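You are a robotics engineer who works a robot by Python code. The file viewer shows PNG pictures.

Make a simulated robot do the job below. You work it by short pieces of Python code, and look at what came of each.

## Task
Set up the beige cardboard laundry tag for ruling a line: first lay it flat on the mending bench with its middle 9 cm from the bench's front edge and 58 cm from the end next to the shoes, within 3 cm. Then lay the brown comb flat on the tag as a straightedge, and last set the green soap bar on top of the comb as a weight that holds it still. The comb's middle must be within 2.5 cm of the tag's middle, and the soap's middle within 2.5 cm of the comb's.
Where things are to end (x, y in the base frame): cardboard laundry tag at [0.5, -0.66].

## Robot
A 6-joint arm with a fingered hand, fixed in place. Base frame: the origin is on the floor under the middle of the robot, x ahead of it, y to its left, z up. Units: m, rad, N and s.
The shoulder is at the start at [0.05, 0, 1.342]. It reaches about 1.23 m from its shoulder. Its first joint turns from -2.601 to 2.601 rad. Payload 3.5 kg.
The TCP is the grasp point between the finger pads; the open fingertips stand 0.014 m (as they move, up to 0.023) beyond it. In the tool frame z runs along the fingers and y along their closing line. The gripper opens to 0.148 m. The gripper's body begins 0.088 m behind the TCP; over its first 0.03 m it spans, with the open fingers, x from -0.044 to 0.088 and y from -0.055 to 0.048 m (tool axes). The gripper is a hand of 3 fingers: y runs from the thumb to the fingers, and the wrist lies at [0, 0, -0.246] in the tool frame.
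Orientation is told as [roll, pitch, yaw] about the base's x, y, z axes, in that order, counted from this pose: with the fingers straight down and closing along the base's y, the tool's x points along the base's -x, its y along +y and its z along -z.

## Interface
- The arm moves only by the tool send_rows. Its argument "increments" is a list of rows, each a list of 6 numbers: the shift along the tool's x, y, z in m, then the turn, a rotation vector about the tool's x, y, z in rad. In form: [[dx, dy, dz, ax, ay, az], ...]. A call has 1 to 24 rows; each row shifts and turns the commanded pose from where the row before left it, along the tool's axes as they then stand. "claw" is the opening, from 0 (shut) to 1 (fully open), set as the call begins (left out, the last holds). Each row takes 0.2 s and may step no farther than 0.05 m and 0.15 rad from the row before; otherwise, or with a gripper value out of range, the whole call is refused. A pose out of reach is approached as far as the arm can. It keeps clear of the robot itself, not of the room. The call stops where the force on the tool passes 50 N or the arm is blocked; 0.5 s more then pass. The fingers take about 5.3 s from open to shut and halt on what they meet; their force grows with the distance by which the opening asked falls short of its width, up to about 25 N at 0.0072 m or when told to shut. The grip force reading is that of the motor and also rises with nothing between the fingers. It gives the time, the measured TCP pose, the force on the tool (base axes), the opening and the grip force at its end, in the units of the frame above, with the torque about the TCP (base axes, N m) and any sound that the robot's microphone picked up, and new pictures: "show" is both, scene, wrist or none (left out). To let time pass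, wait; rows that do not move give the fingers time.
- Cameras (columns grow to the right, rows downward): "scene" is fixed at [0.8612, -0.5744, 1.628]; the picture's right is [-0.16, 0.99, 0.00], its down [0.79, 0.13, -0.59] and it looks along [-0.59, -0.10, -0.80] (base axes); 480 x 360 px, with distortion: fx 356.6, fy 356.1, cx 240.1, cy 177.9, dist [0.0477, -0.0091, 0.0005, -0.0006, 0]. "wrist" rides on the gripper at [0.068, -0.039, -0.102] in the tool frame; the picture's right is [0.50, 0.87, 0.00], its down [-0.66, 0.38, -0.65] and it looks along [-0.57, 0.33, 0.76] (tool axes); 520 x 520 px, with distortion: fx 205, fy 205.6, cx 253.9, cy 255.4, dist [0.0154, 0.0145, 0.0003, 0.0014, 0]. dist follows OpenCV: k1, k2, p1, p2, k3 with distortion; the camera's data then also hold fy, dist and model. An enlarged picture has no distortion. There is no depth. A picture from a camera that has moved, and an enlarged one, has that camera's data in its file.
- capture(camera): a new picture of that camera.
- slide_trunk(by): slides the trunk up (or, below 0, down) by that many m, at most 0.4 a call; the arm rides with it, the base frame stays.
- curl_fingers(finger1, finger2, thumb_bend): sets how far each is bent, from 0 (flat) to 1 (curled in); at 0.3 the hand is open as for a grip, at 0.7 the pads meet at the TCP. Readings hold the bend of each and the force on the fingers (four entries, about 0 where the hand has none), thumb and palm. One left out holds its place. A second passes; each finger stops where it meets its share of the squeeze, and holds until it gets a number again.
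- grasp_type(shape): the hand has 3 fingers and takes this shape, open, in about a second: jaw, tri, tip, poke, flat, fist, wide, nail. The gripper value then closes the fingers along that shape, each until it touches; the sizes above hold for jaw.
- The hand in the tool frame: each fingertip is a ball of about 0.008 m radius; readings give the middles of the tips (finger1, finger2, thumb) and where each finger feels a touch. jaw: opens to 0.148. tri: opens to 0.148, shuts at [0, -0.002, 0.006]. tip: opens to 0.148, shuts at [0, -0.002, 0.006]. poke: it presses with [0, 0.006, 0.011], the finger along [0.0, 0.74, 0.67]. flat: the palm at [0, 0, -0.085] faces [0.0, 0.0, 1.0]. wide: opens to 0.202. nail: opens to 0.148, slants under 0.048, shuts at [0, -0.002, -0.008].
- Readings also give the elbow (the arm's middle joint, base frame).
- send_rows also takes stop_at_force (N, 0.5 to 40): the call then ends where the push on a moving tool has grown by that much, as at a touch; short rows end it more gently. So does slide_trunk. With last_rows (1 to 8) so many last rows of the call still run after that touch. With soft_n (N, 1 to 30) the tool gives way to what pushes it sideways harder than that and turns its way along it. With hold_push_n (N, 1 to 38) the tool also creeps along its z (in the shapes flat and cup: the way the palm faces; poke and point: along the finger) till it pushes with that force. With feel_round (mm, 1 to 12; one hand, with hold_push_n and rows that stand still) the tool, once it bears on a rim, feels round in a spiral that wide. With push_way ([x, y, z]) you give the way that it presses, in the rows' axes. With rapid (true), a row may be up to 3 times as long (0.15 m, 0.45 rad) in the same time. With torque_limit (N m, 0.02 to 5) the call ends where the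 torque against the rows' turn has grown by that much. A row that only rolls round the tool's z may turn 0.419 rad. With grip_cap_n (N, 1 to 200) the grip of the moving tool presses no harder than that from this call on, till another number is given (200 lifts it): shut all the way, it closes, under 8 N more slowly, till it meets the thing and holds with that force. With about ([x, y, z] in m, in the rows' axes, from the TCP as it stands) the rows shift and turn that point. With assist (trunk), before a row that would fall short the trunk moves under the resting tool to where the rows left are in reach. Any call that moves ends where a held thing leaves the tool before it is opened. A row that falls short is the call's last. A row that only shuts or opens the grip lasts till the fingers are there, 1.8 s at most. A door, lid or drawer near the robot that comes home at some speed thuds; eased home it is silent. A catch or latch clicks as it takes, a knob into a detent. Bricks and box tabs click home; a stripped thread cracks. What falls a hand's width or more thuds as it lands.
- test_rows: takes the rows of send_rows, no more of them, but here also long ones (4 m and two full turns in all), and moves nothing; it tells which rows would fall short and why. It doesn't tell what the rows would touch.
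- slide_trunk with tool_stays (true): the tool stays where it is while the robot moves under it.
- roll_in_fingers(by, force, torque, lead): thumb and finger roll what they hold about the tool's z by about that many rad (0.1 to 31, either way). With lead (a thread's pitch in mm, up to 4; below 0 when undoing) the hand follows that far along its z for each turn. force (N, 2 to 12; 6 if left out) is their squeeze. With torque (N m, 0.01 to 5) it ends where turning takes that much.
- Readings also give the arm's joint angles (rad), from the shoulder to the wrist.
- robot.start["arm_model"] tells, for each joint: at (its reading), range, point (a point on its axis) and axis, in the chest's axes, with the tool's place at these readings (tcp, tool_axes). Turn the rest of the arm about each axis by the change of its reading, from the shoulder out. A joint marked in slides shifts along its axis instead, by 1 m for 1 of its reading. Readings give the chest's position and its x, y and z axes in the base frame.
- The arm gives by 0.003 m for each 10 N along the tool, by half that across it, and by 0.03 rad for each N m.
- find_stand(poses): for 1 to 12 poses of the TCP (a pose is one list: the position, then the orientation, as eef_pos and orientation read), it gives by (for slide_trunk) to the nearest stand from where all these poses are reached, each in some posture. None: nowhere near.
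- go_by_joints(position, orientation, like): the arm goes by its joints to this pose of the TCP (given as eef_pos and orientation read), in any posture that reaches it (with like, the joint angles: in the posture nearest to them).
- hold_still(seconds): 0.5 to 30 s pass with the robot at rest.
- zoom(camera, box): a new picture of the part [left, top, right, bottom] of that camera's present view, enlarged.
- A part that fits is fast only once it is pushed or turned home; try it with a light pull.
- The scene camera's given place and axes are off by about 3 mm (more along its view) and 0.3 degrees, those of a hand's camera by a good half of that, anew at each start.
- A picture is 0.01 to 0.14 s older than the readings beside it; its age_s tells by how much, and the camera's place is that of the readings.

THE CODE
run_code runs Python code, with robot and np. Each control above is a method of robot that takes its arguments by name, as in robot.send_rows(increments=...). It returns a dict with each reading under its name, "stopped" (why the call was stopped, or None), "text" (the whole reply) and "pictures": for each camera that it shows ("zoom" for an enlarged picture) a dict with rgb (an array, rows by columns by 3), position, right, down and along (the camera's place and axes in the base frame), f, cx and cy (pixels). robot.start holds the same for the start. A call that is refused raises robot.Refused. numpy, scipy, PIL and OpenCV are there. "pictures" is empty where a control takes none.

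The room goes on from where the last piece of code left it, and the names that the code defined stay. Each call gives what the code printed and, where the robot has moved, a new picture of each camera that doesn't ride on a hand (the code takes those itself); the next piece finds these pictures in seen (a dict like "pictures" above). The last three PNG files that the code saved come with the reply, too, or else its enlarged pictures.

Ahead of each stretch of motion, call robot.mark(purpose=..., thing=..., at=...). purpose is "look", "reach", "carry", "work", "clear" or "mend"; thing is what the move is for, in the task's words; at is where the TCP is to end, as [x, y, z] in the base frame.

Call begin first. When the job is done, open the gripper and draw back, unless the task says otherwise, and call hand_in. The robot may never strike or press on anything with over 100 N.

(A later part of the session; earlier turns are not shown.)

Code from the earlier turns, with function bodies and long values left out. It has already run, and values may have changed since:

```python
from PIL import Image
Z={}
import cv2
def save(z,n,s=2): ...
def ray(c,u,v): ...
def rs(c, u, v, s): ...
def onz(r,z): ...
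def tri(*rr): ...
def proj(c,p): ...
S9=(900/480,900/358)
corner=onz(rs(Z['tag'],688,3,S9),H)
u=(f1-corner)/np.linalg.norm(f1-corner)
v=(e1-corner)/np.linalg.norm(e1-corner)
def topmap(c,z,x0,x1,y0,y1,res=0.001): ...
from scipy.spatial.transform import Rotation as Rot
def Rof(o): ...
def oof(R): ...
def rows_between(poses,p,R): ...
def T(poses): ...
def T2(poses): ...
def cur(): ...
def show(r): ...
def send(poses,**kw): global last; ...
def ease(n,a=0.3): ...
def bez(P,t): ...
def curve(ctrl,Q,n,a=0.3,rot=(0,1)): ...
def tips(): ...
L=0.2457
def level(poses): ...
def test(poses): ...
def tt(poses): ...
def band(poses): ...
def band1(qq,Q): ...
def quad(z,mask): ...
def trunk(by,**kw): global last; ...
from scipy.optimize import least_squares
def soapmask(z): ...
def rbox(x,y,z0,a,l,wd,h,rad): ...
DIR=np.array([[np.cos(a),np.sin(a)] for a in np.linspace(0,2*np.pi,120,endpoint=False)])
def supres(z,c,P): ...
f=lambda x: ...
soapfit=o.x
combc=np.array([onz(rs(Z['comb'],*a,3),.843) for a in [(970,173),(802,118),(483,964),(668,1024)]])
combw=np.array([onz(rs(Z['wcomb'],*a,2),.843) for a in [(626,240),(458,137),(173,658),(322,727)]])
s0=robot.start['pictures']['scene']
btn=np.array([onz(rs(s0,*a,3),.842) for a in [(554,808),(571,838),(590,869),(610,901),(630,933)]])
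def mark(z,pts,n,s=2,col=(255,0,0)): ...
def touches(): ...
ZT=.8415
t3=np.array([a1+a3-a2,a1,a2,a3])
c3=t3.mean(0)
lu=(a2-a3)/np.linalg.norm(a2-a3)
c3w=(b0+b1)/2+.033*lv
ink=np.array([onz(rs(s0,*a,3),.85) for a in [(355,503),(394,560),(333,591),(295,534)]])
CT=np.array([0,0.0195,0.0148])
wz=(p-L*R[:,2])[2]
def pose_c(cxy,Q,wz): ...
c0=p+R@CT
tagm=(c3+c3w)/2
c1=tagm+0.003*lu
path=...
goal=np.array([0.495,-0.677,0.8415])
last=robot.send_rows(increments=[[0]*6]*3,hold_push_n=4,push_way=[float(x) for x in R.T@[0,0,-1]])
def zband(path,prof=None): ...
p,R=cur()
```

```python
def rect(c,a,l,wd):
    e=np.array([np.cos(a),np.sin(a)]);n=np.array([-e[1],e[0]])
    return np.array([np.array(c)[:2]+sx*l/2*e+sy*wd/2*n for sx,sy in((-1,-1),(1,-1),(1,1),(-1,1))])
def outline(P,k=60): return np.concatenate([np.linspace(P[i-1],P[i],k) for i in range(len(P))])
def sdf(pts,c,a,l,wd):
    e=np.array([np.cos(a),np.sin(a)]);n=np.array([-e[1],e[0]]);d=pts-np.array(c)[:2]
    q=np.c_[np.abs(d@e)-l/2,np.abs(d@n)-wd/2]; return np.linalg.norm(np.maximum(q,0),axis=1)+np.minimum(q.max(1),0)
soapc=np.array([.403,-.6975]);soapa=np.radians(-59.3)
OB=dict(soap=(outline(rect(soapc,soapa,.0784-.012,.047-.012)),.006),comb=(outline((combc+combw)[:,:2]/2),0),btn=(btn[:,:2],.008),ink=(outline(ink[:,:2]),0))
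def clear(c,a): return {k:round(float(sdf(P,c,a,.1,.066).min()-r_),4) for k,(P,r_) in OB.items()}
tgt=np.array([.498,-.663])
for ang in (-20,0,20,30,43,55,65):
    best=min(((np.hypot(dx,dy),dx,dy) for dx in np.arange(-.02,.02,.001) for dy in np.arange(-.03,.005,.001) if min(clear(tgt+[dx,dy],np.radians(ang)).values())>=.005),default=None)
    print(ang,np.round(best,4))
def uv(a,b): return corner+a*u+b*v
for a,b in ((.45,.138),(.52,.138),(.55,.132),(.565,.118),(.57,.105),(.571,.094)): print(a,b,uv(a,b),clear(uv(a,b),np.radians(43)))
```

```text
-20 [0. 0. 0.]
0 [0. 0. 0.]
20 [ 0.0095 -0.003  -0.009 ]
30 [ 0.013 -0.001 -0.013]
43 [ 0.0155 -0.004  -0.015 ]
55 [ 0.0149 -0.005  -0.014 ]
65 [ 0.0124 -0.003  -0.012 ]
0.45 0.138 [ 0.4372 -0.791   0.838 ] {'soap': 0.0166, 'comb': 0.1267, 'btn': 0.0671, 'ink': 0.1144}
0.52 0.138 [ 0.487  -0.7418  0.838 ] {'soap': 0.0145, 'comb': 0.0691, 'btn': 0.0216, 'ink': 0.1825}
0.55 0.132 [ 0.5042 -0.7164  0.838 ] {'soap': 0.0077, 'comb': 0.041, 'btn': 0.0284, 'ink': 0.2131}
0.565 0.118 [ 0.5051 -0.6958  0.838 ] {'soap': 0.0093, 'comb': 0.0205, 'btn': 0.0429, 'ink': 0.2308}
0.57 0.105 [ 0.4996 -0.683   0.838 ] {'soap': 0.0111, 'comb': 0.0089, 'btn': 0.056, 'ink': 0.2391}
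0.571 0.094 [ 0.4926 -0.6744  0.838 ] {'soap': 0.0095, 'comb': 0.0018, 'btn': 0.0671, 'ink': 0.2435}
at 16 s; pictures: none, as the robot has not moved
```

```python
p,R=cur()
d=uv(.41,.140)-tagm;d[2]=0
Q=R@Rot.from_rotvec([np.radians(.5),0,0]).as_matrix()
path=level(curve([p+d],Q,14))
e=ease(14)
b=zband(path,e);print(b)
path=[(a+[0,0,(b[0]+b[1])/2000*s],Q_) for (a,Q_),s in zip(path,e)]
if test(path):
    send(path); tc=touches(); print(tc, path[-1][0])
    z=robot.zoom(camera='wrist',box=[170,130,370,330])['pictures']['zoom'];mark(z,list(t3+d+tagm-c3)+tc,'wtag',2);Z['wtag5']=z
    a=proj(s0,tagm+d);z=robot.zoom(camera='scene',box=[int(a[0]-35),int(a[1]-35),int(a[0]+35),int(a[1]+35)])['pictures']['zoom'];mark(z,list(t3+d)+tc,'tag',3);Z['tag5']=z
```

```text
(-2.5, 1.5, 9)
every row is in reach
fingertips at the last pose, as now bent (base frame): [[0.386, -0.817, 0.851], [0.44, -0.825, 0.851], [0.407, -0.864, 0.863]]
clock: 18.9
eef_pos: [0.4109, -0.833, 0.8621]
orientation: [-0.291, 0.007, -0.141]
contact_force: [-3.2, -4.3, 21.7]
ft_torque: [0.27, -0.01, 0.08]
grip_width: 0.0479
grip_force: 0.0
shape: jaw
bend: [0.57, 0.57, 0.57]
finger forces: [10.5, 10.5, 0.0, 0.0, 0.0, 0.0]
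fingertips: [[0.0273, 0.0178, 0.0056], [-0.0285, 0.016, 0.0058], [-0.0008, -0.0313, 0.0055]]
touch: [[0.0229, 0.0213, 0.0151], [-0.0257, 0.0187, 0.0139], -]
joint angles: [1.117, 0.0, 0.206, 0.206, -0.173, -1.337, -2.527]
elbow: [0.3787, -0.6753, 1.0941]
joints allow a turn about the tool's z of: [5.411, -0.349]
trunk travel left (down, up): [-0.61, 0.36]
chest position: [0.0002, 0.0019, 1.0961]
chest axes: [[1.0, 0.0003, 0.0009], [-0.0003, 1.0, -0.0014], [-0.0009, 0.0014, 1.0]]
[array([ 0.3903, -0.8138,  0.8417]), array([ 0.4382, -0.8228,  0.8432])] [ 0.4117 -0.8317  0.8591]
at 19 s; pictures: scene, wtag.png, tag.png
```

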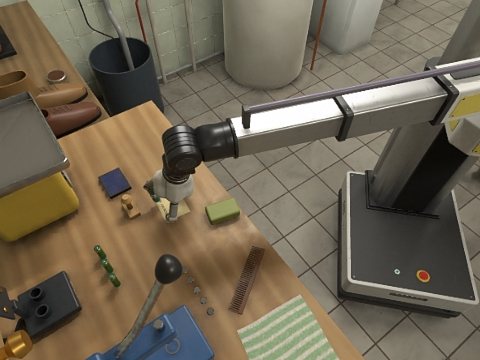

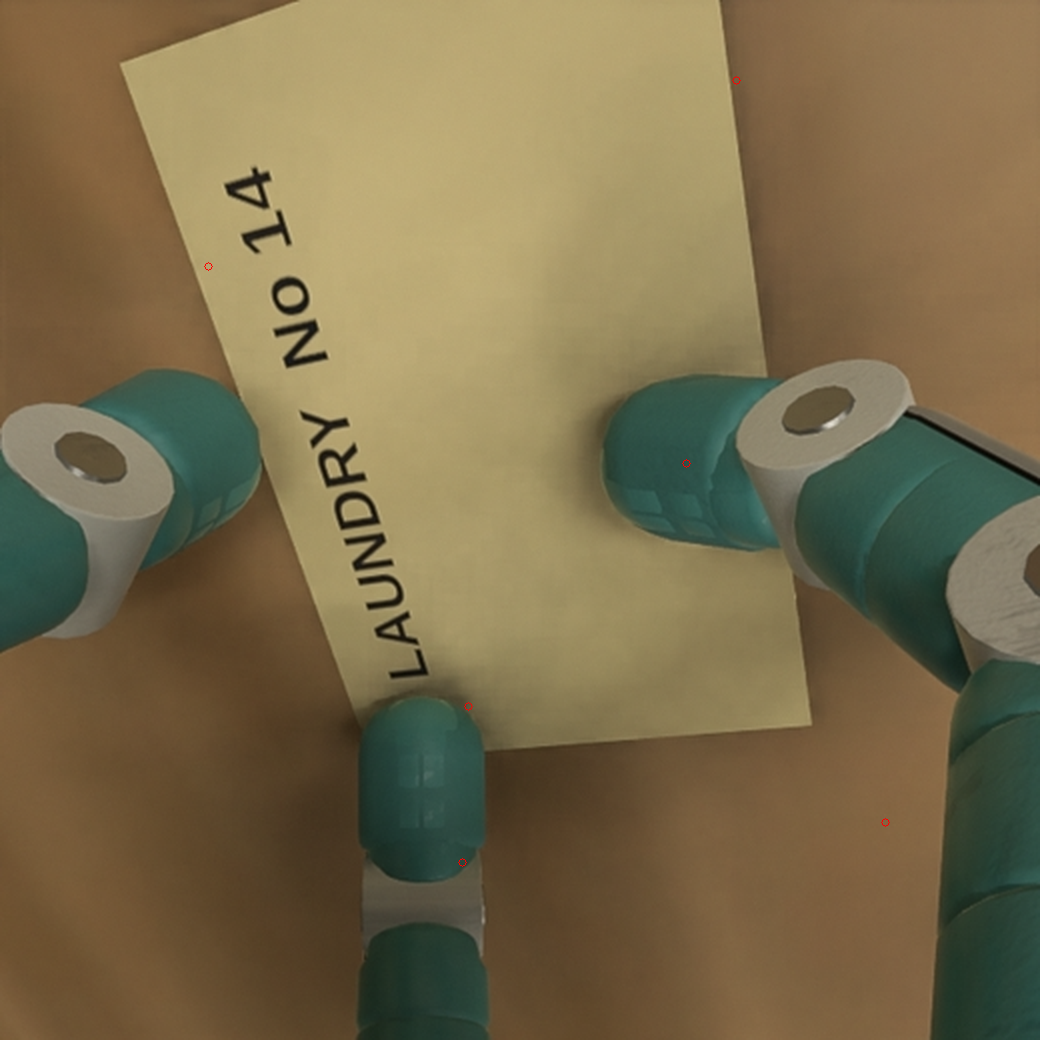

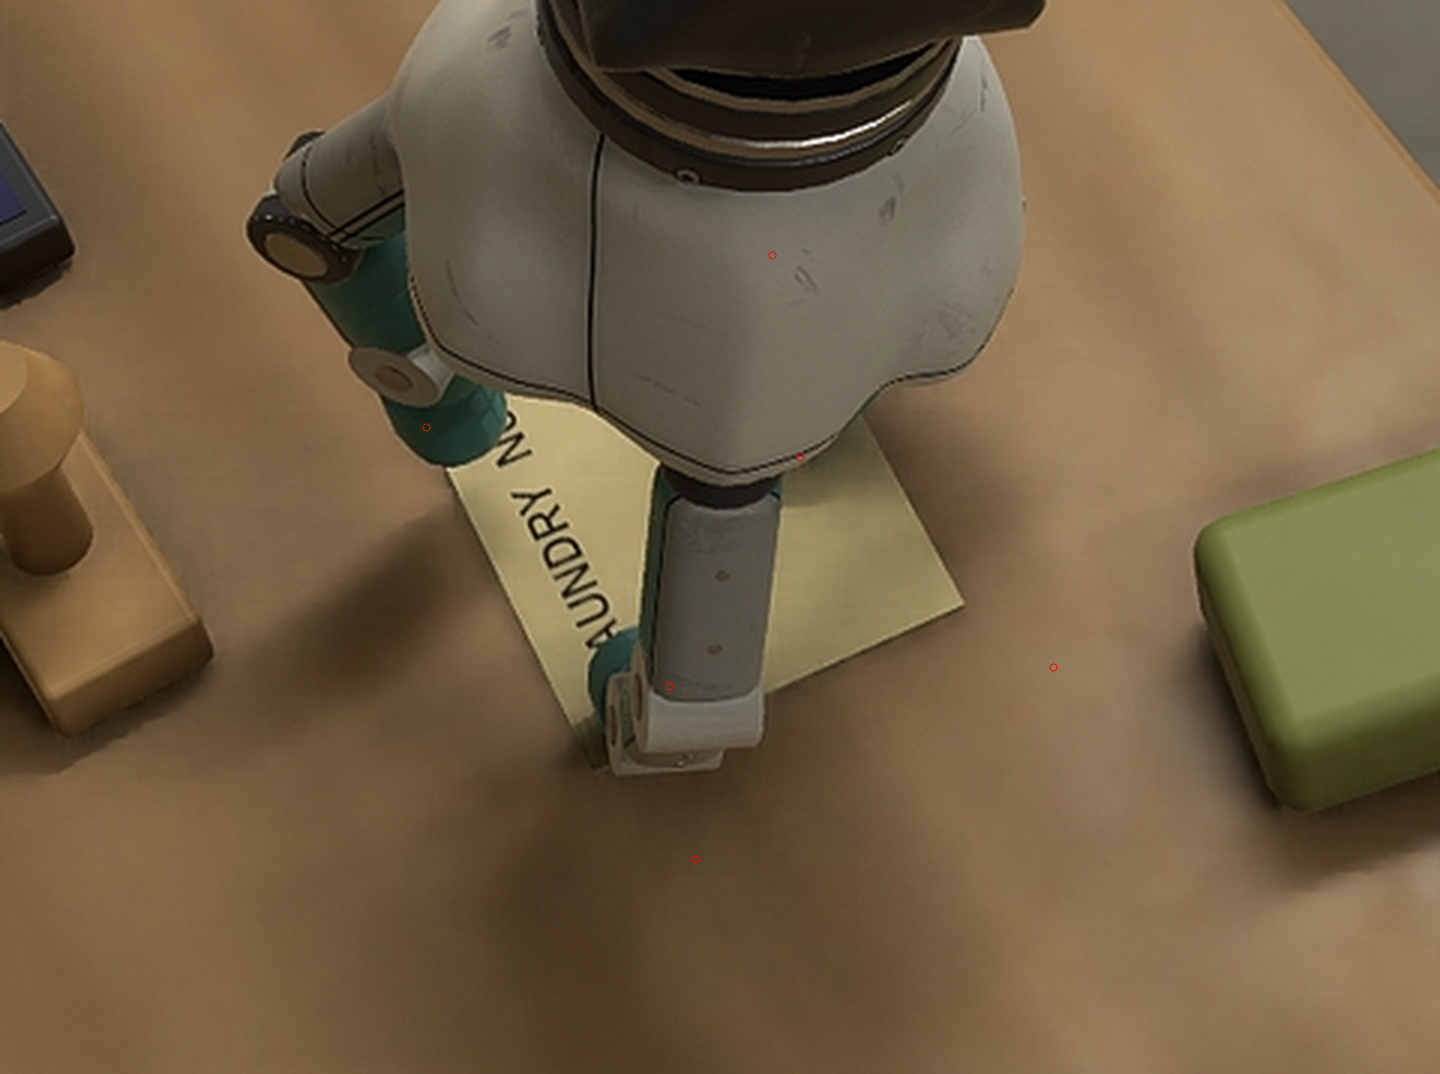

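```python
b1,b3=[onz(rs(Z['wtag5'],*a,2),ZT) for a in [(811,725),(121,63)]];b0=onz(rs(Z['wtag5'],720,0,2),ZT)
print(b1,b3,np.linalg.norm(b1-b3),(b1+b3)/2,np.degrees(np.arctan2(*(b1-b0)[1::-1])))
a1=onz(rs(Z['tag5'],963,603,3),ZT);a0=onz(rs(Z['tag5'],866,420,3),ZT);print(a1,np.degrees(np.arctan2(*(a1-a0)[1::-1])),tri(rs(Z['wtag5'],811,725,2),rs(Z['tag5'],963,603,3)))
lu=(b1-b0)/np.linalg.norm(b1-b0);lv=np.array([lu[1],-lu[0],0]);c5=(b1+b3)/2
for t in tc: print((t-c5)@lu,(t-c5)@lv)
print((c5-corner)@u,(c5-corner)@v)
trunk(0.0012);print(touches())
```

```text
[ 0.4157 -0.7799  0.8415] [ 0.3785 -0.8953  0.8415] 0.12127148195540402 [ 0.3971 -0.8376  0.8415] 38.62321365332484
[ 0.4137 -0.7794  0.8415] 37.82006118673462 (array([ 0.4147, -0.7797,  0.8426]), [0.0007, 0.0007])
0.009557160759215413 -0.022734321592107934
0.041332892686094 0.014117326799087015
0.3874959444900851 0.13953883028734437
clock: 19.8
eef_pos: [0.4121, -0.8323, 0.8606]
orientation: [-0.29, 0.005, -0.143]
contact_force: [-1.5, -2.5, 22.5]
ft_torque: [0.25, -0.1, 0.0]
grip_width: 0.0473
grip_force: 0.0
shape: jaw
bend: [0.57, 0.57, 0.57]
finger forces: [10.3, 12.1, 0.1, 0.0, 0.0, 0.0]
fingertips: [[0.0272, 0.0167, 0.0063], [-0.0285, 0.0148, 0.0062], [-0.0008, -0.0313, 0.0055]]
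touch: [[0.024, 0.021, 0.0151], [-0.0251, 0.0186, 0.0149], -]
joint angles: [1.117, 0.0, 0.206, 0.206, -0.171, -1.337, -2.525]
elbow: [0.3804, -0.6753, 1.0936]
trunk travel left (down, up): [-0.611, 0.359]
chest position: [0.0001, 0.002, 1.0961]
chest axes: [[1.0, 0.0001, 0.001], [-0.0001, 1.0, -0.0015], [-0.001, 0.0015, 1.0]]
[array([ 0.3905, -0.8132,  0.8402]), array([ 0.4388, -0.8224,  0.8409])]
at 20 s; pictures: scene
```

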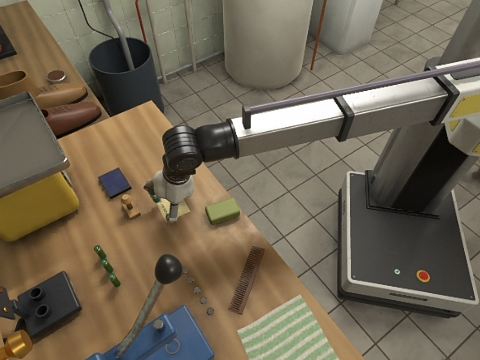

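```python
p,R=cur();wz=(p-L*R[:,2])[2];c0=p+R@CT
path=[pose_c(c0,R@Rot.from_rotvec([np.radians(a),0,0]).as_matrix(),wz) for a in (1.1,)]
if test(path): send(path);print(touches())
```

```text
every row is in reach
fingertips at the last pose, as now bent (base frame): [[0.388, -0.815, 0.852], [0.442, -0.825, 0.852], [0.408, -0.864, 0.866]]
clock: 20.5
eef_pos: [0.4118, -0.8348, 0.864]
orientation: [-0.31, 0.006, -0.144]
contact_force: [-1.9, -1.9, 13.7]
ft_torque: [0.2, 0.02, -0.06]
grip_width: 0.0459
grip_force: 0.0
shape: jaw
bend: [0.56, 0.57, 0.57]
finger forces: [7.1, 6.6, 0.0, 0.1, 0.1, 0.1]
fingertips: [[0.0283, 0.0188, 0.0072], [-0.0274, 0.0164, 0.0074], [-0.0008, -0.0313, 0.0055]]
touch: [[0.0252, 0.0218, 0.0163], [-0.0249, 0.0216, 0.0157], -]
joint angles: [1.114, 0.0, 0.204, 0.204, -0.183, -1.321, -2.517]
elbow: [0.378, -0.6724, 1.0942]
joints allow a turn about the tool's z of: [5.411, -0.349]
trunk travel left (down, up): [-0.611, 0.359]
chest position: [0.0002, 0.0011, 1.0969]
chest axes: [[1.0, 0.0, 0.0006], [0.0, 1.0, -0.0008], [-0.0006, 0.0008, 1.0]]
[array([ 0.389 , -0.8155,  0.842 ]), array([ 0.4386, -0.8227,  0.8423])]
at 21 s; pictures: scene
```

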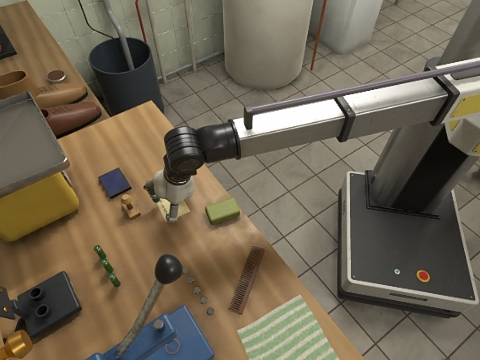

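```python
p,R=cur();wz=(p-L*R[:,2])[2];c0=p+R@CT
n=9;e=np.r_[0,ease(n-1,.35)]
dest=uv(.54,.137);dth=np.radians(4)
path=[]
for i,s in enumerate(e):
    Rz=Rot.from_euler('z',dth*s).as_matrix()
    Q=Rz@R@Rot.from_rotvec([np.radians(.9),0,0]).as_matrix()
    path.append(pose_c(c5+(dest-c5)*s+Rz@(c0-c5),Q,wz))
b=zband(path,e);print(b)
path=[(a+[0,0,(b[0]+b[1])/2000*s],Q_) for (a,Q_),s in zip(path,e)]
def looktag(c,ang,key):
    P=np.c_[rect(c,ang,.1,.066),np.full(4,ZT)]
    z=robot.zoom(camera='wrist',box=[140,90,380,330])['pictures']['zoom'];mark(z,list(P)+touches(),'wtag',2);Z['wtag'+key]=z
    a=proj(s0,np.r_[c[:2],ZT]);z=robot.zoom(camera='scene',box=[int(a[0]-40),int(a[1]-40),int(a[0]+40),int(a[1]+40)])['pictures']['zoom'];mark(z,list(P)+touches(),'tag',3);Z['tag'+key]=z
if test(path):
    send(path); print(touches(), path[-1][0])
    looktag(dest,np.radians(42.5),'6')
```

```text
(-2.0, 3.0, 11)
every row is in reach
fingertips at the last pose, as now bent (base frame): [[0.489, -0.705, 0.852], [0.544, -0.71, 0.852], [0.514, -0.753, 0.868]]
clock: 22.7
eef_pos: [0.5161, -0.7223, 0.8639]
orientation: [-0.329, 0.003, -0.074]
contact_force: [0.2, 0.3, 1.3]
ft_torque: [0.04, 0.03, -0.02]
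grip_width: 0.0474
grip_force: 0.1
shape: jaw
bend: [0.57, 0.57, 0.57]
finger forces: [0.0, 0.0, 0.0, 0.0, 0.1, 0.1]
fingertips: [[0.0264, 0.0168, 0.0055], [-0.028, 0.0158, 0.0056], [-0.0008, -0.0313, 0.0055]]
joint angles: [0.937, 0.0, 0.178, 0.178, -0.222, -1.326, -2.407]
elbow: [0.4633, -0.5621, 1.0927]
joints allow a turn about the tool's z of: [5.411, -0.524]
trunk travel left (down, up): [-0.611, 0.359]
chest position: [-0.0006, -0.0003, 1.0963]
chest axes: [[1.0, 0.0001, 0.0], [-0.0001, 1.0, 0.0001], [0.0, -0.0001, 1.0]]
[] [ 0.5151 -0.7229  0.8657]
at 23 s; pictures: scene, wtag.png, tag.png
```

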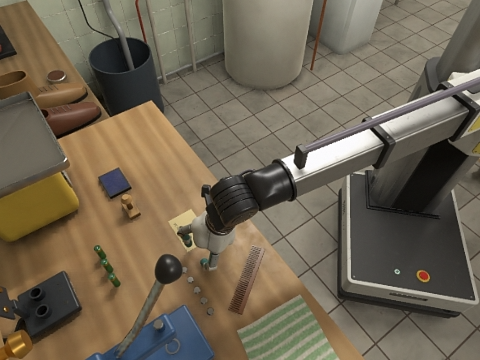

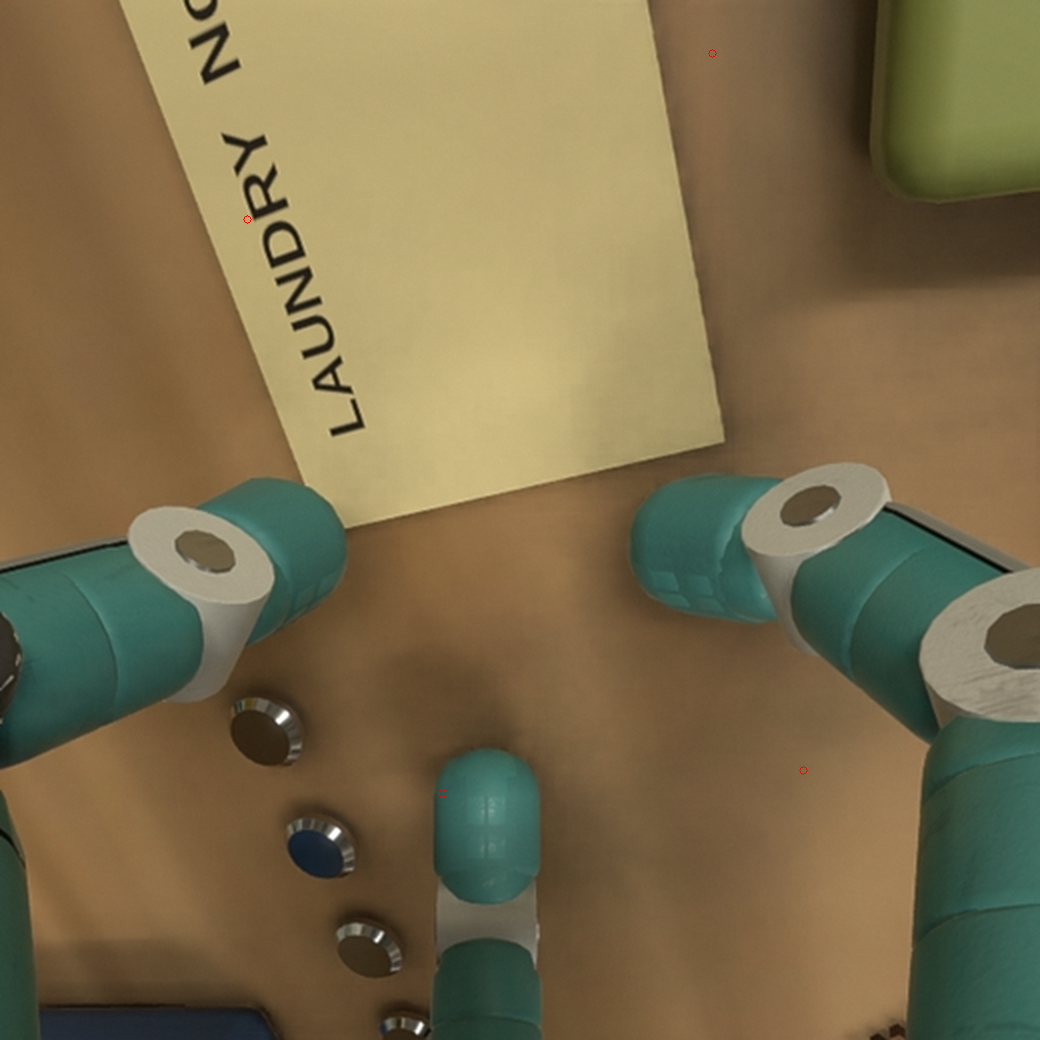

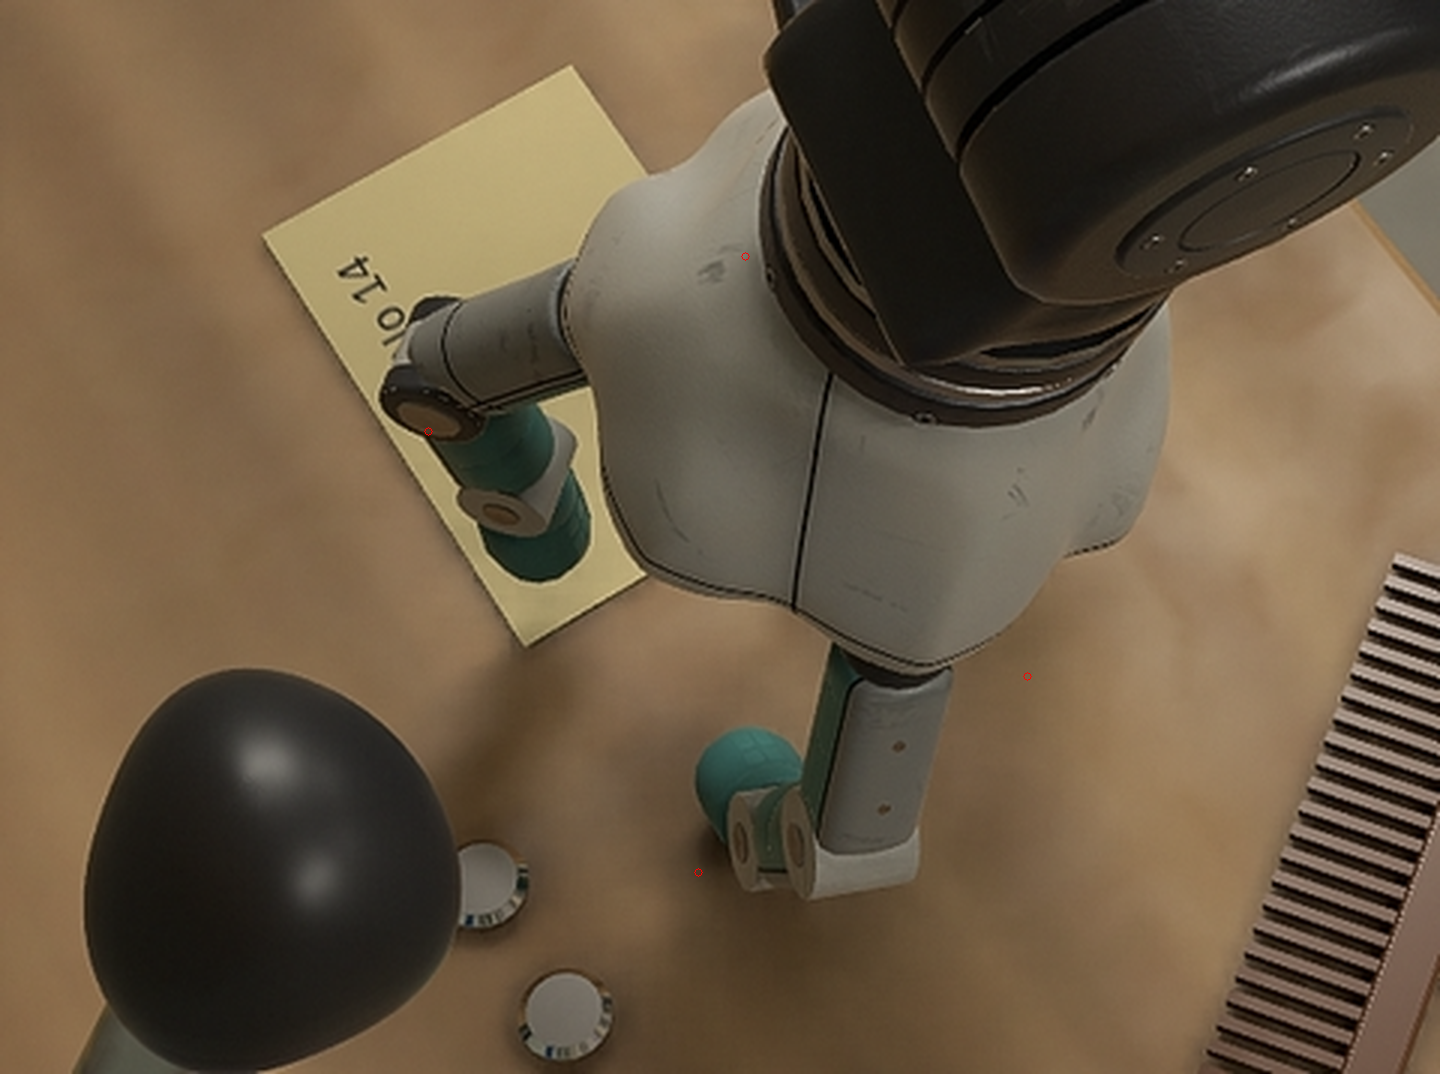

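```python
a0,a3,a2=[onz(rs(Z['tag6'],*a,3),ZT) for a in [(571,65),(262,235),(527,646)]]
c6=(a0+a2)/2;print(c6,np.degrees(np.arctan2(*(a2-a3)[1::-1])),np.linalg.norm(a2-a3),np.linalg.norm(a0-a3))
b1,b0=[onz(rs(Z['wtag6'],*a,2),ZT) for a in [(724,442),(648,0)]];lu=(b1-b0)/np.linalg.norm(b1-b0);lv=np.array([lu[1],-lu[0],0])
c6w=b1-.05*lu+.033*lv;print(c6w,np.degrees(np.arctan2(lu[1],lu[0])))
c6=(c6+c6w)/2;print((c6-corner)@u,(c6-corner)@v,clear(c6,np.arctan2(lu[1],lu[0])))
p,R=cur();wz=(p-L*R[:,2])[2];c0=p+R@CT
print('contact now',c0,(c0-corner)@u,(c0-corner)@v)
# finger 1 knuckles from the wrist picture: side caps lie 9.5 mm off the finger's plane
def knuckle(z,px,off):
    o,d=rs(z,*px,2);o=R.T@(o-p);d=R.T@d;n=np.array([.5,-.866,0]);P=o+d*(off-o@n)/(d@n);return P-off*n
KN=[knuckle(Z['wtag6'],(810,505),.0095),knuckle(Z['wtag6'],(1035,637),.0105)];print(KN)
def soapdist(P):
    d=Rot.from_euler('z',-soapa).apply(P-np.r_[soapc,.84+.0138]);q=np.abs(d)-(np.array([.0784,.047,.0276])/2-.006);return np.linalg.norm(np.maximum(q,0))-.006
c1=c6-0.006*lu+0.002*lv
path=[pose_c(c0+(c1-c0)*s,R@Rot.from_rotvec([np.radians(a),0,0]).as_matrix(),wz) for a,s in zip([2,2.5,2.5,2.5,2.5,2,0.5,-1.5],[0.02,.12,.35,.65,.88,.99,1,1])]
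for q_,Q_ in path: print(round((q_+Q_@CT)[2],4),[round(soapdist(q_+Q_@k)-r_,4) for k,r_ in zip([np.array([.027,.016,.006])]+KN,[.009,.012,.014])])
```

```text
[ 0.4651 -0.7678  0.8415] 43.90687836228115 0.10020227417527092 0.06599587942647808
[ 0.4645 -0.7685  0.8415] 43.93214977532931
0.48449476029162974 0.13691991723433422 {'soap': 0.0184, 'comb': 0.099, 'btn': 0.0347, 'ink': 0.1485}
contact now [ 0.5171 -0.7087  0.8436] 0.5634528373388367 0.13066171761885806
[array([ 0.041 ,  0.0237, -0.0118]), array([ 0.0493,  0.0285, -0.0444])]
0.846 [np.float64(0.0398), np.float64(0.03), np.float64(0.0419)]
0.8467 [np.float64(0.0336), np.float64(0.0224), np.float64(0.0361)]
0.8467 [np.float64(0.0229), np.float64(0.0065), np.float64(0.0239)]
0.8467 [np.float64(0.0223), np.float64(0.002), np.float64(0.0171)]
0.8467 [np.float64(0.0287), np.float64(0.0079), np.float64(0.0177)]
0.846 [np.float64(0.0318), np.float64(0.0108), np.float64(0.018)]
0.8442 [np.float64(0.0323), np.float64(0.0112), np.float64(0.0174)]
0.842 [np.float64(0.0325), np.float64(0.0115), np.float64(0.0167)]
at 23 s; pictures: none, as the robot has not moved
```

```python
mark(Z['wtag6'],rbox(*soapc,.84,soapa,.0784,.047,.0276,.006)[::12],'chk',2)
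c1=c6-0.006*lu+0.003*lv
path=[pose_c(c0+(c1-c0)*s+v*.007*np.sin(np.pi*s),R@Rot.from_rotvec([np.radians(a),0,0]).as_matrix(),wz) for a,s in zip([1.8,2.5,2.5,2.5,2.5,1.5,-.4,-1.8],[0.02,.12,.35,.65,.9,1,1,1])]
for q_,Q_ in path: print(round((q_+Q_@CT)[2],4),[round(float(soapdist(q_+Q_@k)-r_),4) for k,r_ in zip([np.array([.027,.016,.006])]+KN,[.009,.012,.014])],np.linalg.norm((q_+Q_@[-.027,.016,.006])[:2]-btn[:,:2],axis=1).min().round(4))
if test(path):
    robot.mark(purpose='mend',thing='cardboard laundry tag',at=[float(x) for x in path[-1][0]])
    send(path); print(touches(), path[-1][0])
    looktag(c6,np.radians(43.9),'7')
```

```text
0.8458 [0.04, 0.03, 0.0418] 0.0471
0.8467 [0.0354, 0.0233, 0.0366] 0.0426
0.8467 [0.0289, 0.0109, 0.0248] 0.04
0.8467 [0.029, 0.0082, 0.0178] 0.0535
0.8467 [0.0322, 0.0113, 0.0184] 0.072
0.8454 [0.0331, 0.012, 0.0181] 0.0801
0.8431 [0.0334, 0.0123, 0.0173] 0.0803
0.8417 [0.0336, 0.0125, 0.0169] 0.0803
every row is in reach
fingertips at the last pose, as now bent (base frame): [[0.435, -0.772, 0.851], [0.49, -0.777, 0.851], [0.459, -0.819, 0.865]]
clock: 24.6
eef_pos: [0.4614, -0.7878, 0.8614]
orientation: [-0.297, 0.001, -0.072]
contact_force: [0.2, -0.4, 2.7]
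ft_torque: [0.0, 0.03, 0.0]
grip_width: 0.0477
grip_force: 0.1
shape: jaw
bend: [0.58, 0.57, 0.57]
finger forces: [1.2, 0.3, 0.1, 0.0, 0.0, 0.1]
fingertips: [[0.0264, 0.0168, 0.0055], [-0.0273, 0.0149, 0.0063], [-0.0008, -0.0313, 0.0055]]
touch: [[0.0241, 0.0188, 0.0144], [-0.0253, 0.0192, 0.015], -]
joint angles: [1.044, 0.0, 0.194, 0.194, -0.171, -1.328, -2.52]
elbow: [0.4156, -0.6297, 1.0963]
joints allow a turn about the tool's z of: [5.411, -0.349]
trunk travel left (down, up): [-0.611, 0.359]
chest position: [-0.0007, -0.0002, 1.0963]
chest axes: [[1.0, 0.0, 0.0001], [0.0, 1.0, 0.0], [-0.0001, 0.0, 1.0]]
[array([ 0.4383, -0.7723,  0.8422]), array([ 0.4876, -0.7757,  0.8414])] [ 0.4616 -0.7887  0.8615]
at 25 s; pictures: scene, chk.png, wtag.png, tag.png
```

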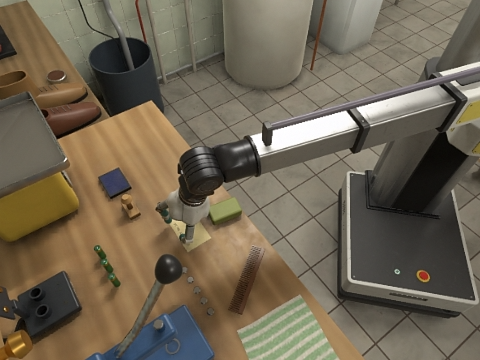

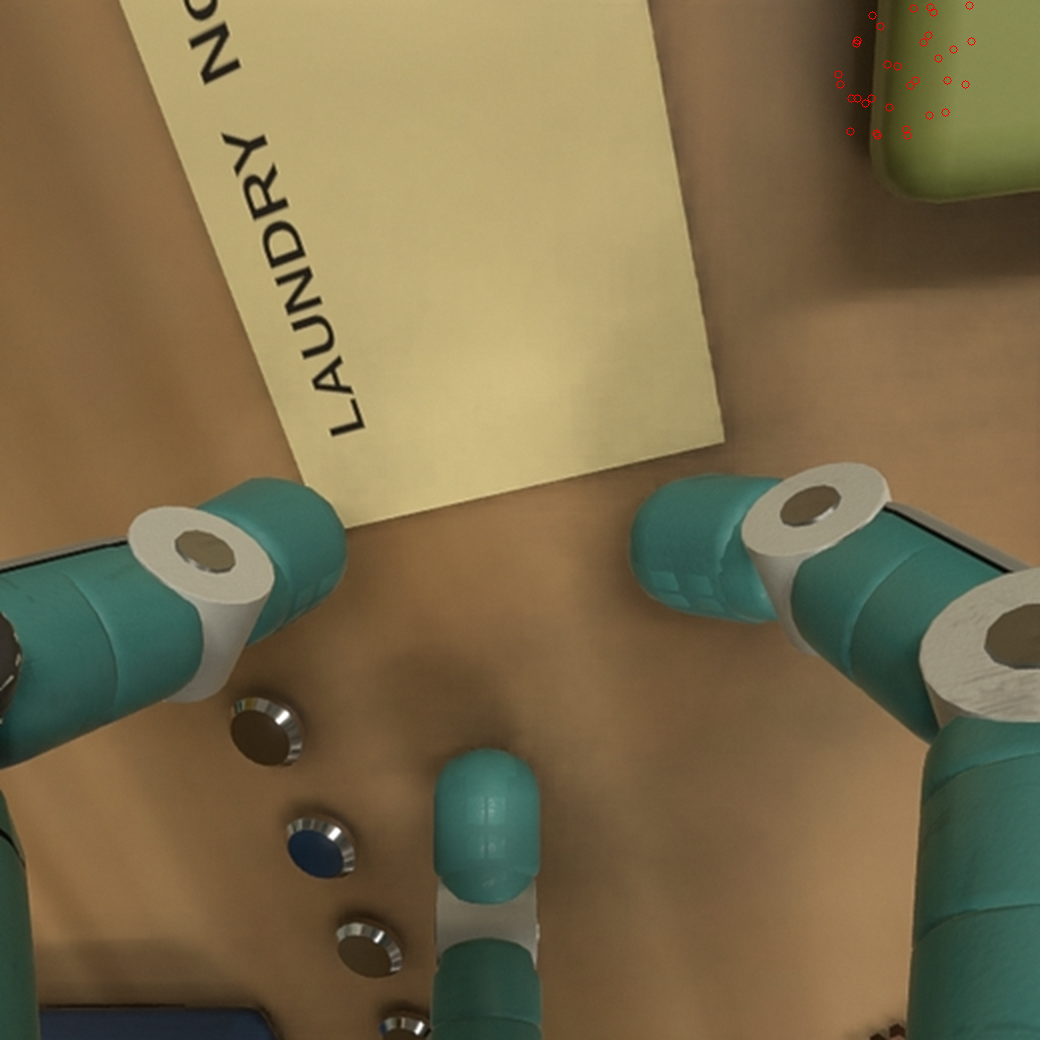

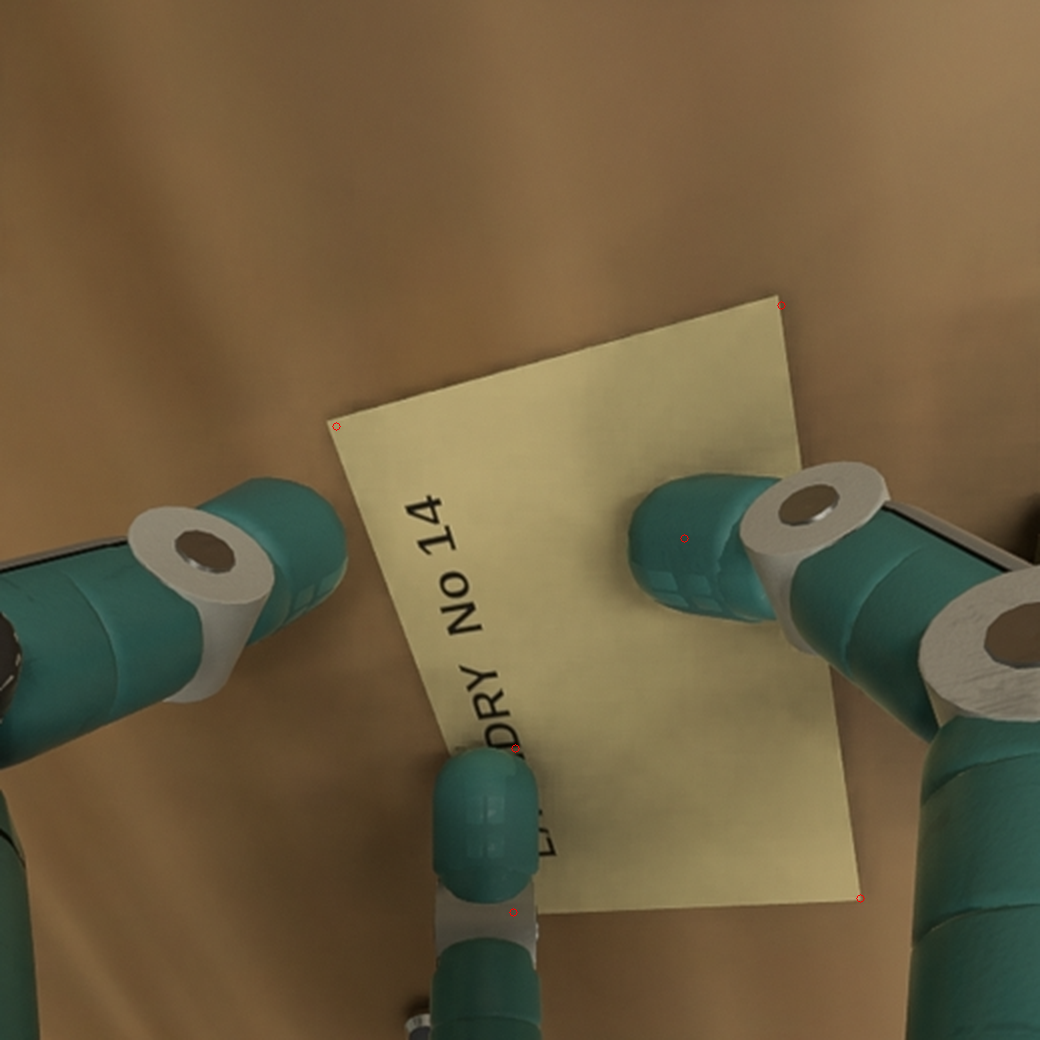

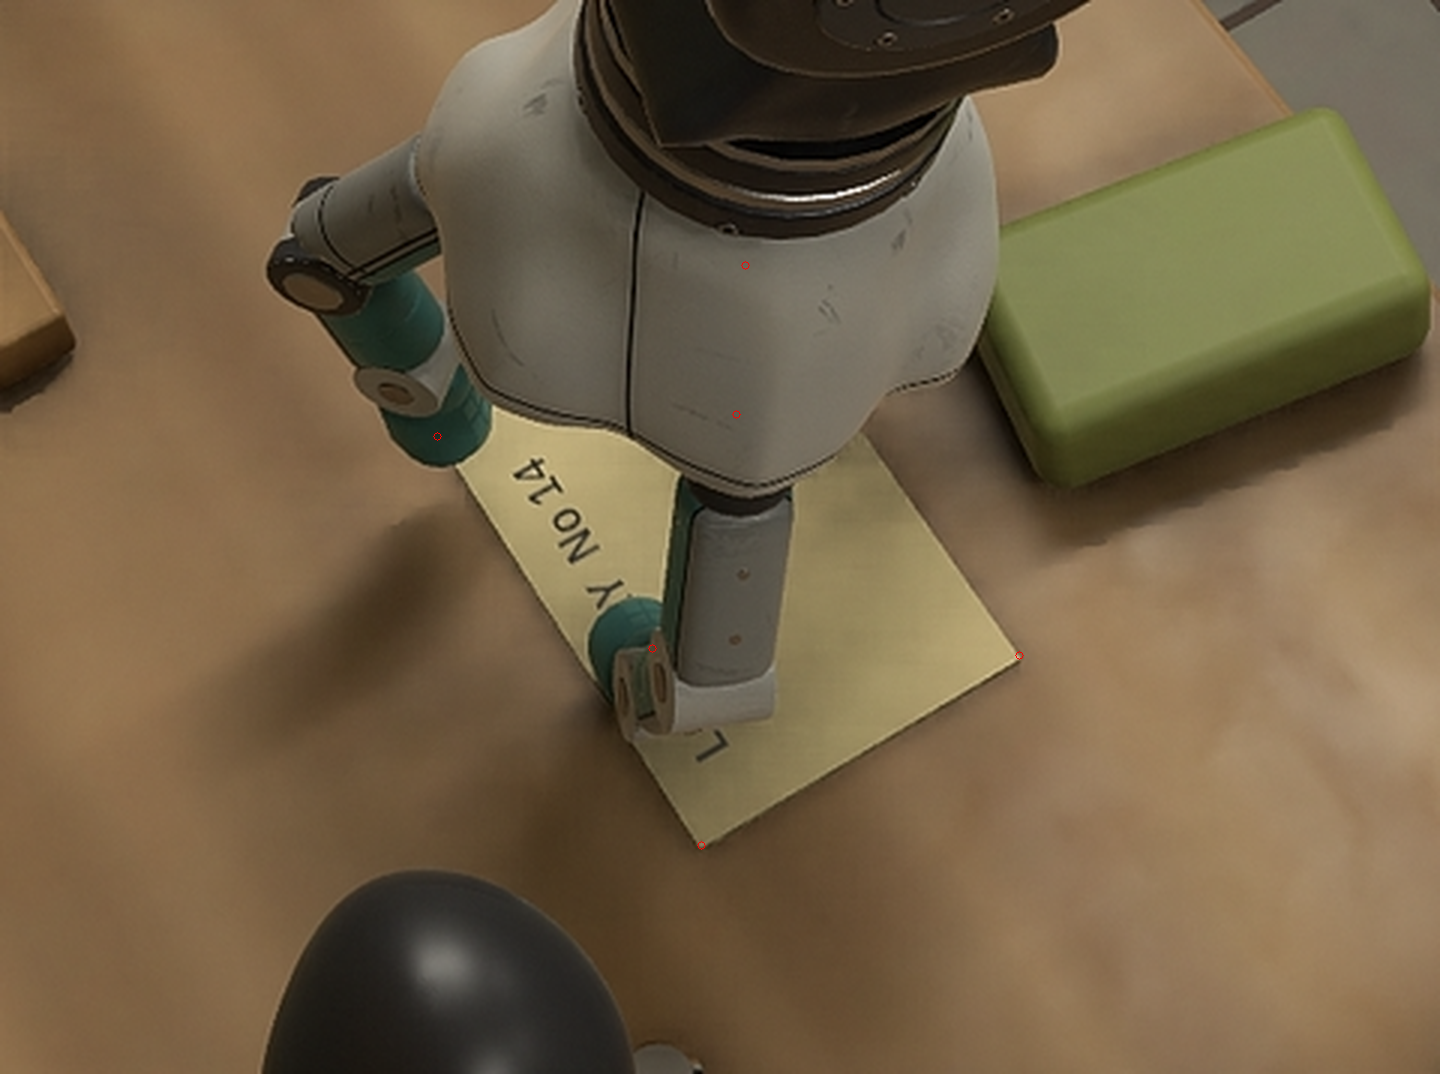

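```python
z=robot.zoom(camera='scene',box=[192,182,252,242])['pictures']['zoom'];Z['soap2']=z
c2=soapmask(z)
sel=DIR[:,0]>-.35
sel|= (DIR[:,1]>.45)
f=lambda x: supres(z,c2,rbox(x[0],x[1],.839,x[2],*soapfit[3:7]))[sel]
o=least_squares(f,soapfit[:3],loss='soft_l1',x_scale=.01);print(o.x,np.degrees(o.x[2]),np.abs(o.fun).mean(),o.x-soapfit[:3])
mark(z,rbox(soapfit[0],soapfit[1],.839,*soapfit[2:7])[::10],'soap',3)
```

```text
[ 0.3977 -0.6926 -1.0317] -59.11206666949974 4.176772606989536 [-0.003   0.0037  0.0038]
at 25 s; pictures: soap.png
```

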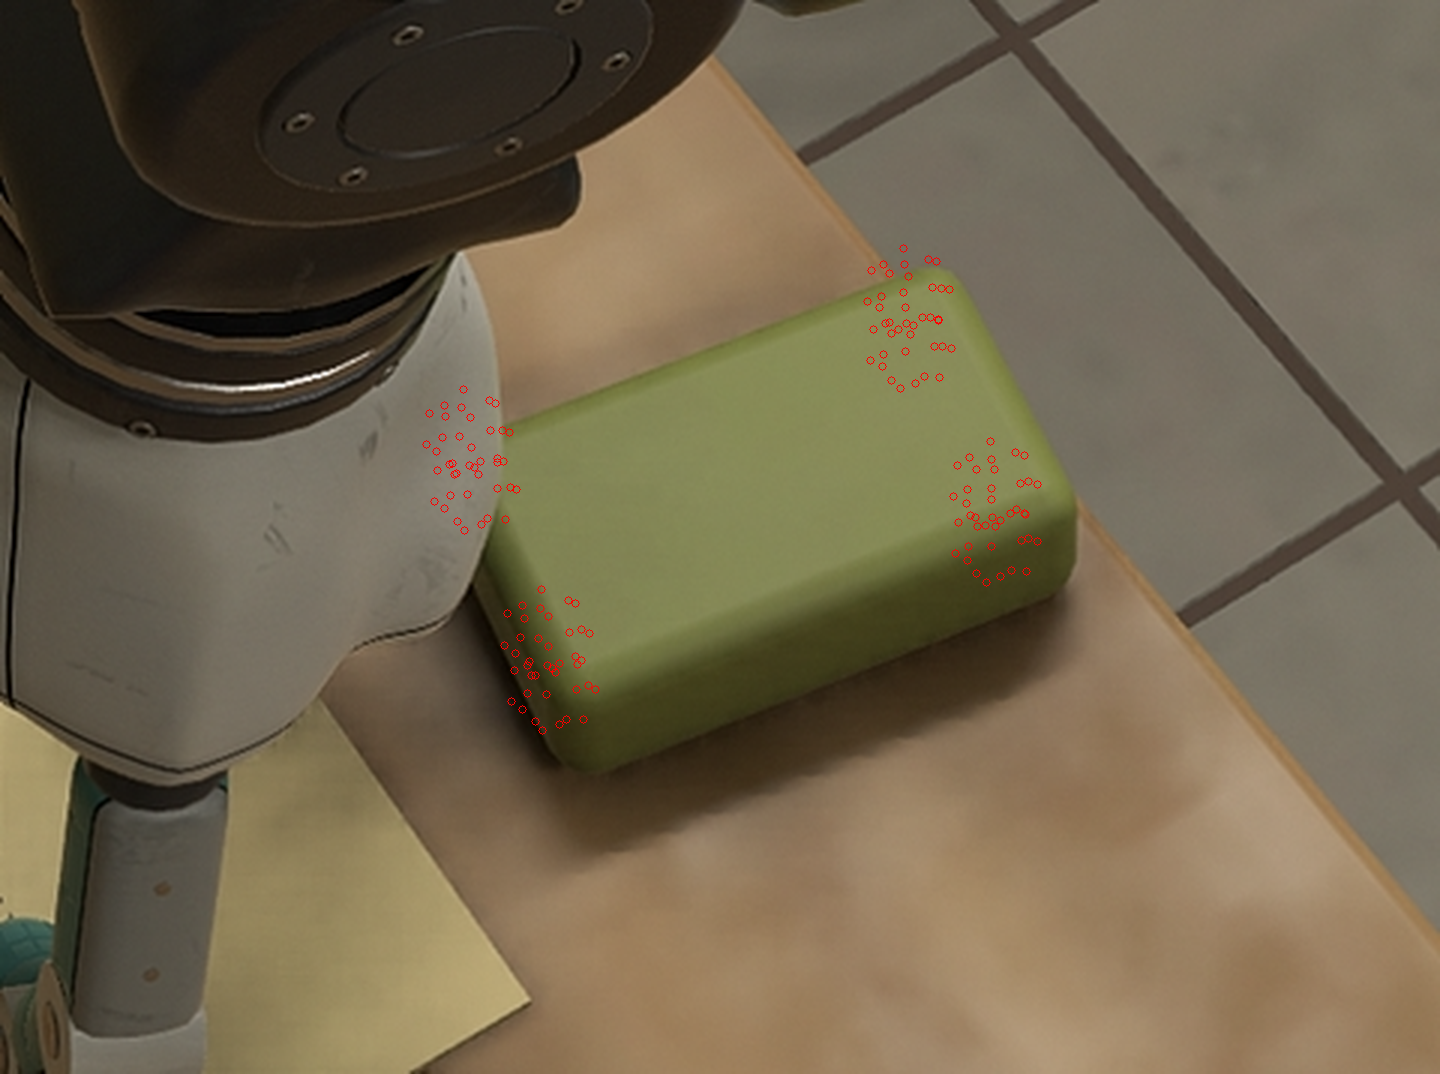

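```python
def soapmask(z,roi=None):
    im=z['rgb'].astype(float); m=((im[...,1]>im[...,0]*.97)&(im[...,2]<.68*im[...,1])).astype(np.uint8)
    if roi is not None: m=m*roi
    m=cv2.morphologyEx(m,cv2.MORPH_OPEN,np.ones((5,5)))
    cs,_=cv2.findContours(m,cv2.RETR_EXTERNAL,cv2.CHAIN_APPROX_NONE); return max(cs,key=cv2.contourArea)[:,0,:].astype(float)
# straight from corners picked in the pictures
print('old',[onz(rs(Z['soap'],*a,S9),zz) for a,zz in (((570,252),.8665),((337,548),.8665),((627,420),.8665),((283,372),.8665))])
print('new',[onz(rs(z,*a,3),.8665) for a in ((938,288),(592,668),(1035,497))])
roi=np.zeros((358,480),np.uint8);cv2.fillPoly(roi,[(np.array([(515,415),(940,250),(985,280),(1090,480),(1090,595),(590,790),(545,760),(515,690)])/3).astype(np.int32)],1)
c2=soapmask(z,roi);cS=soapmask(Z['soap']);cW=soapmask(Z['wsoap'])
sel=(DIR[:,0]>-.3)|(DIR[:,1]>.6)
f=lambda x: np.r_[supres(Z['soap'],cS,rbox(x[0],x[1],.8395,*x[2:7])),supres(Z['wsoap'],cW,rbox(x[7],x[8],.8395,*x[2:7])),supres(z,c2,rbox(x[9],x[10],.8395,x[11],*x[3:7]))[sel]]
o=least_squares(f,np.r_[soapfit,soapfit[:3]],loss='soft_l1',x_scale=.01);print(o.x,np.degrees(o.x[[2,11]]),[np.abs(a).mean().round(2) for a in (o.fun[:120],o.fun[120:240],o.fun[240:])])
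def draw(zz,c,P,n,s=2):
    im=np.array(Image.fromarray(zz['rgb']).resize((zz['rgb'].shape[1]*s,zz['rgb'].shape[0]*s),Image.LANCZOS))
    if c is not None: cv2.polylines(im,[((c+.5)*s).astype(np.int32)],True,(0,0,255),1)
    cv2.polylines(im,[cv2.convexHull(((proj(zz,P).T+.5)*s).astype(np.int32))],True,(255,0,0),1);Image.fromarray(im).save(n+'.png')
x=o.x
draw(z,c2,rbox(x[9],x[10],.8395,x[11],*x[3:7]),'a');draw(Z['soap'],cS,rbox(x[0],x[1],.8395,*x[2:7]),'b');draw(Z['wsoap'],cW,rbox(x[7],x[8],.8395,*x[2:7]),'c')
```

```text
old [array([ 0.3743, -0.6749,  0.8665]), array([ 0.4393, -0.7149,  0.8665]), array([ 0.4049, -0.6565,  0.8665]), array([ 0.4084, -0.734 ,  0.8665])]
new [array([ 0.3716, -0.6717,  0.8665]), array([ 0.4403, -0.7074,  0.8665]), array([ 0.4035, -0.6523,  0.8665])]
[ 0.4011 -0.6961 -1.0385  0.0803  0.0476  0.0284  0.0084  0.4045 -0.6985
  0.3995 -0.6926 -1.0586] [-59.5011 -60.6527] [np.float64(4.42), np.float64(1.99), np.float64(3.69)]
at 25 s; pictures: a.png, b.png, c.png
```

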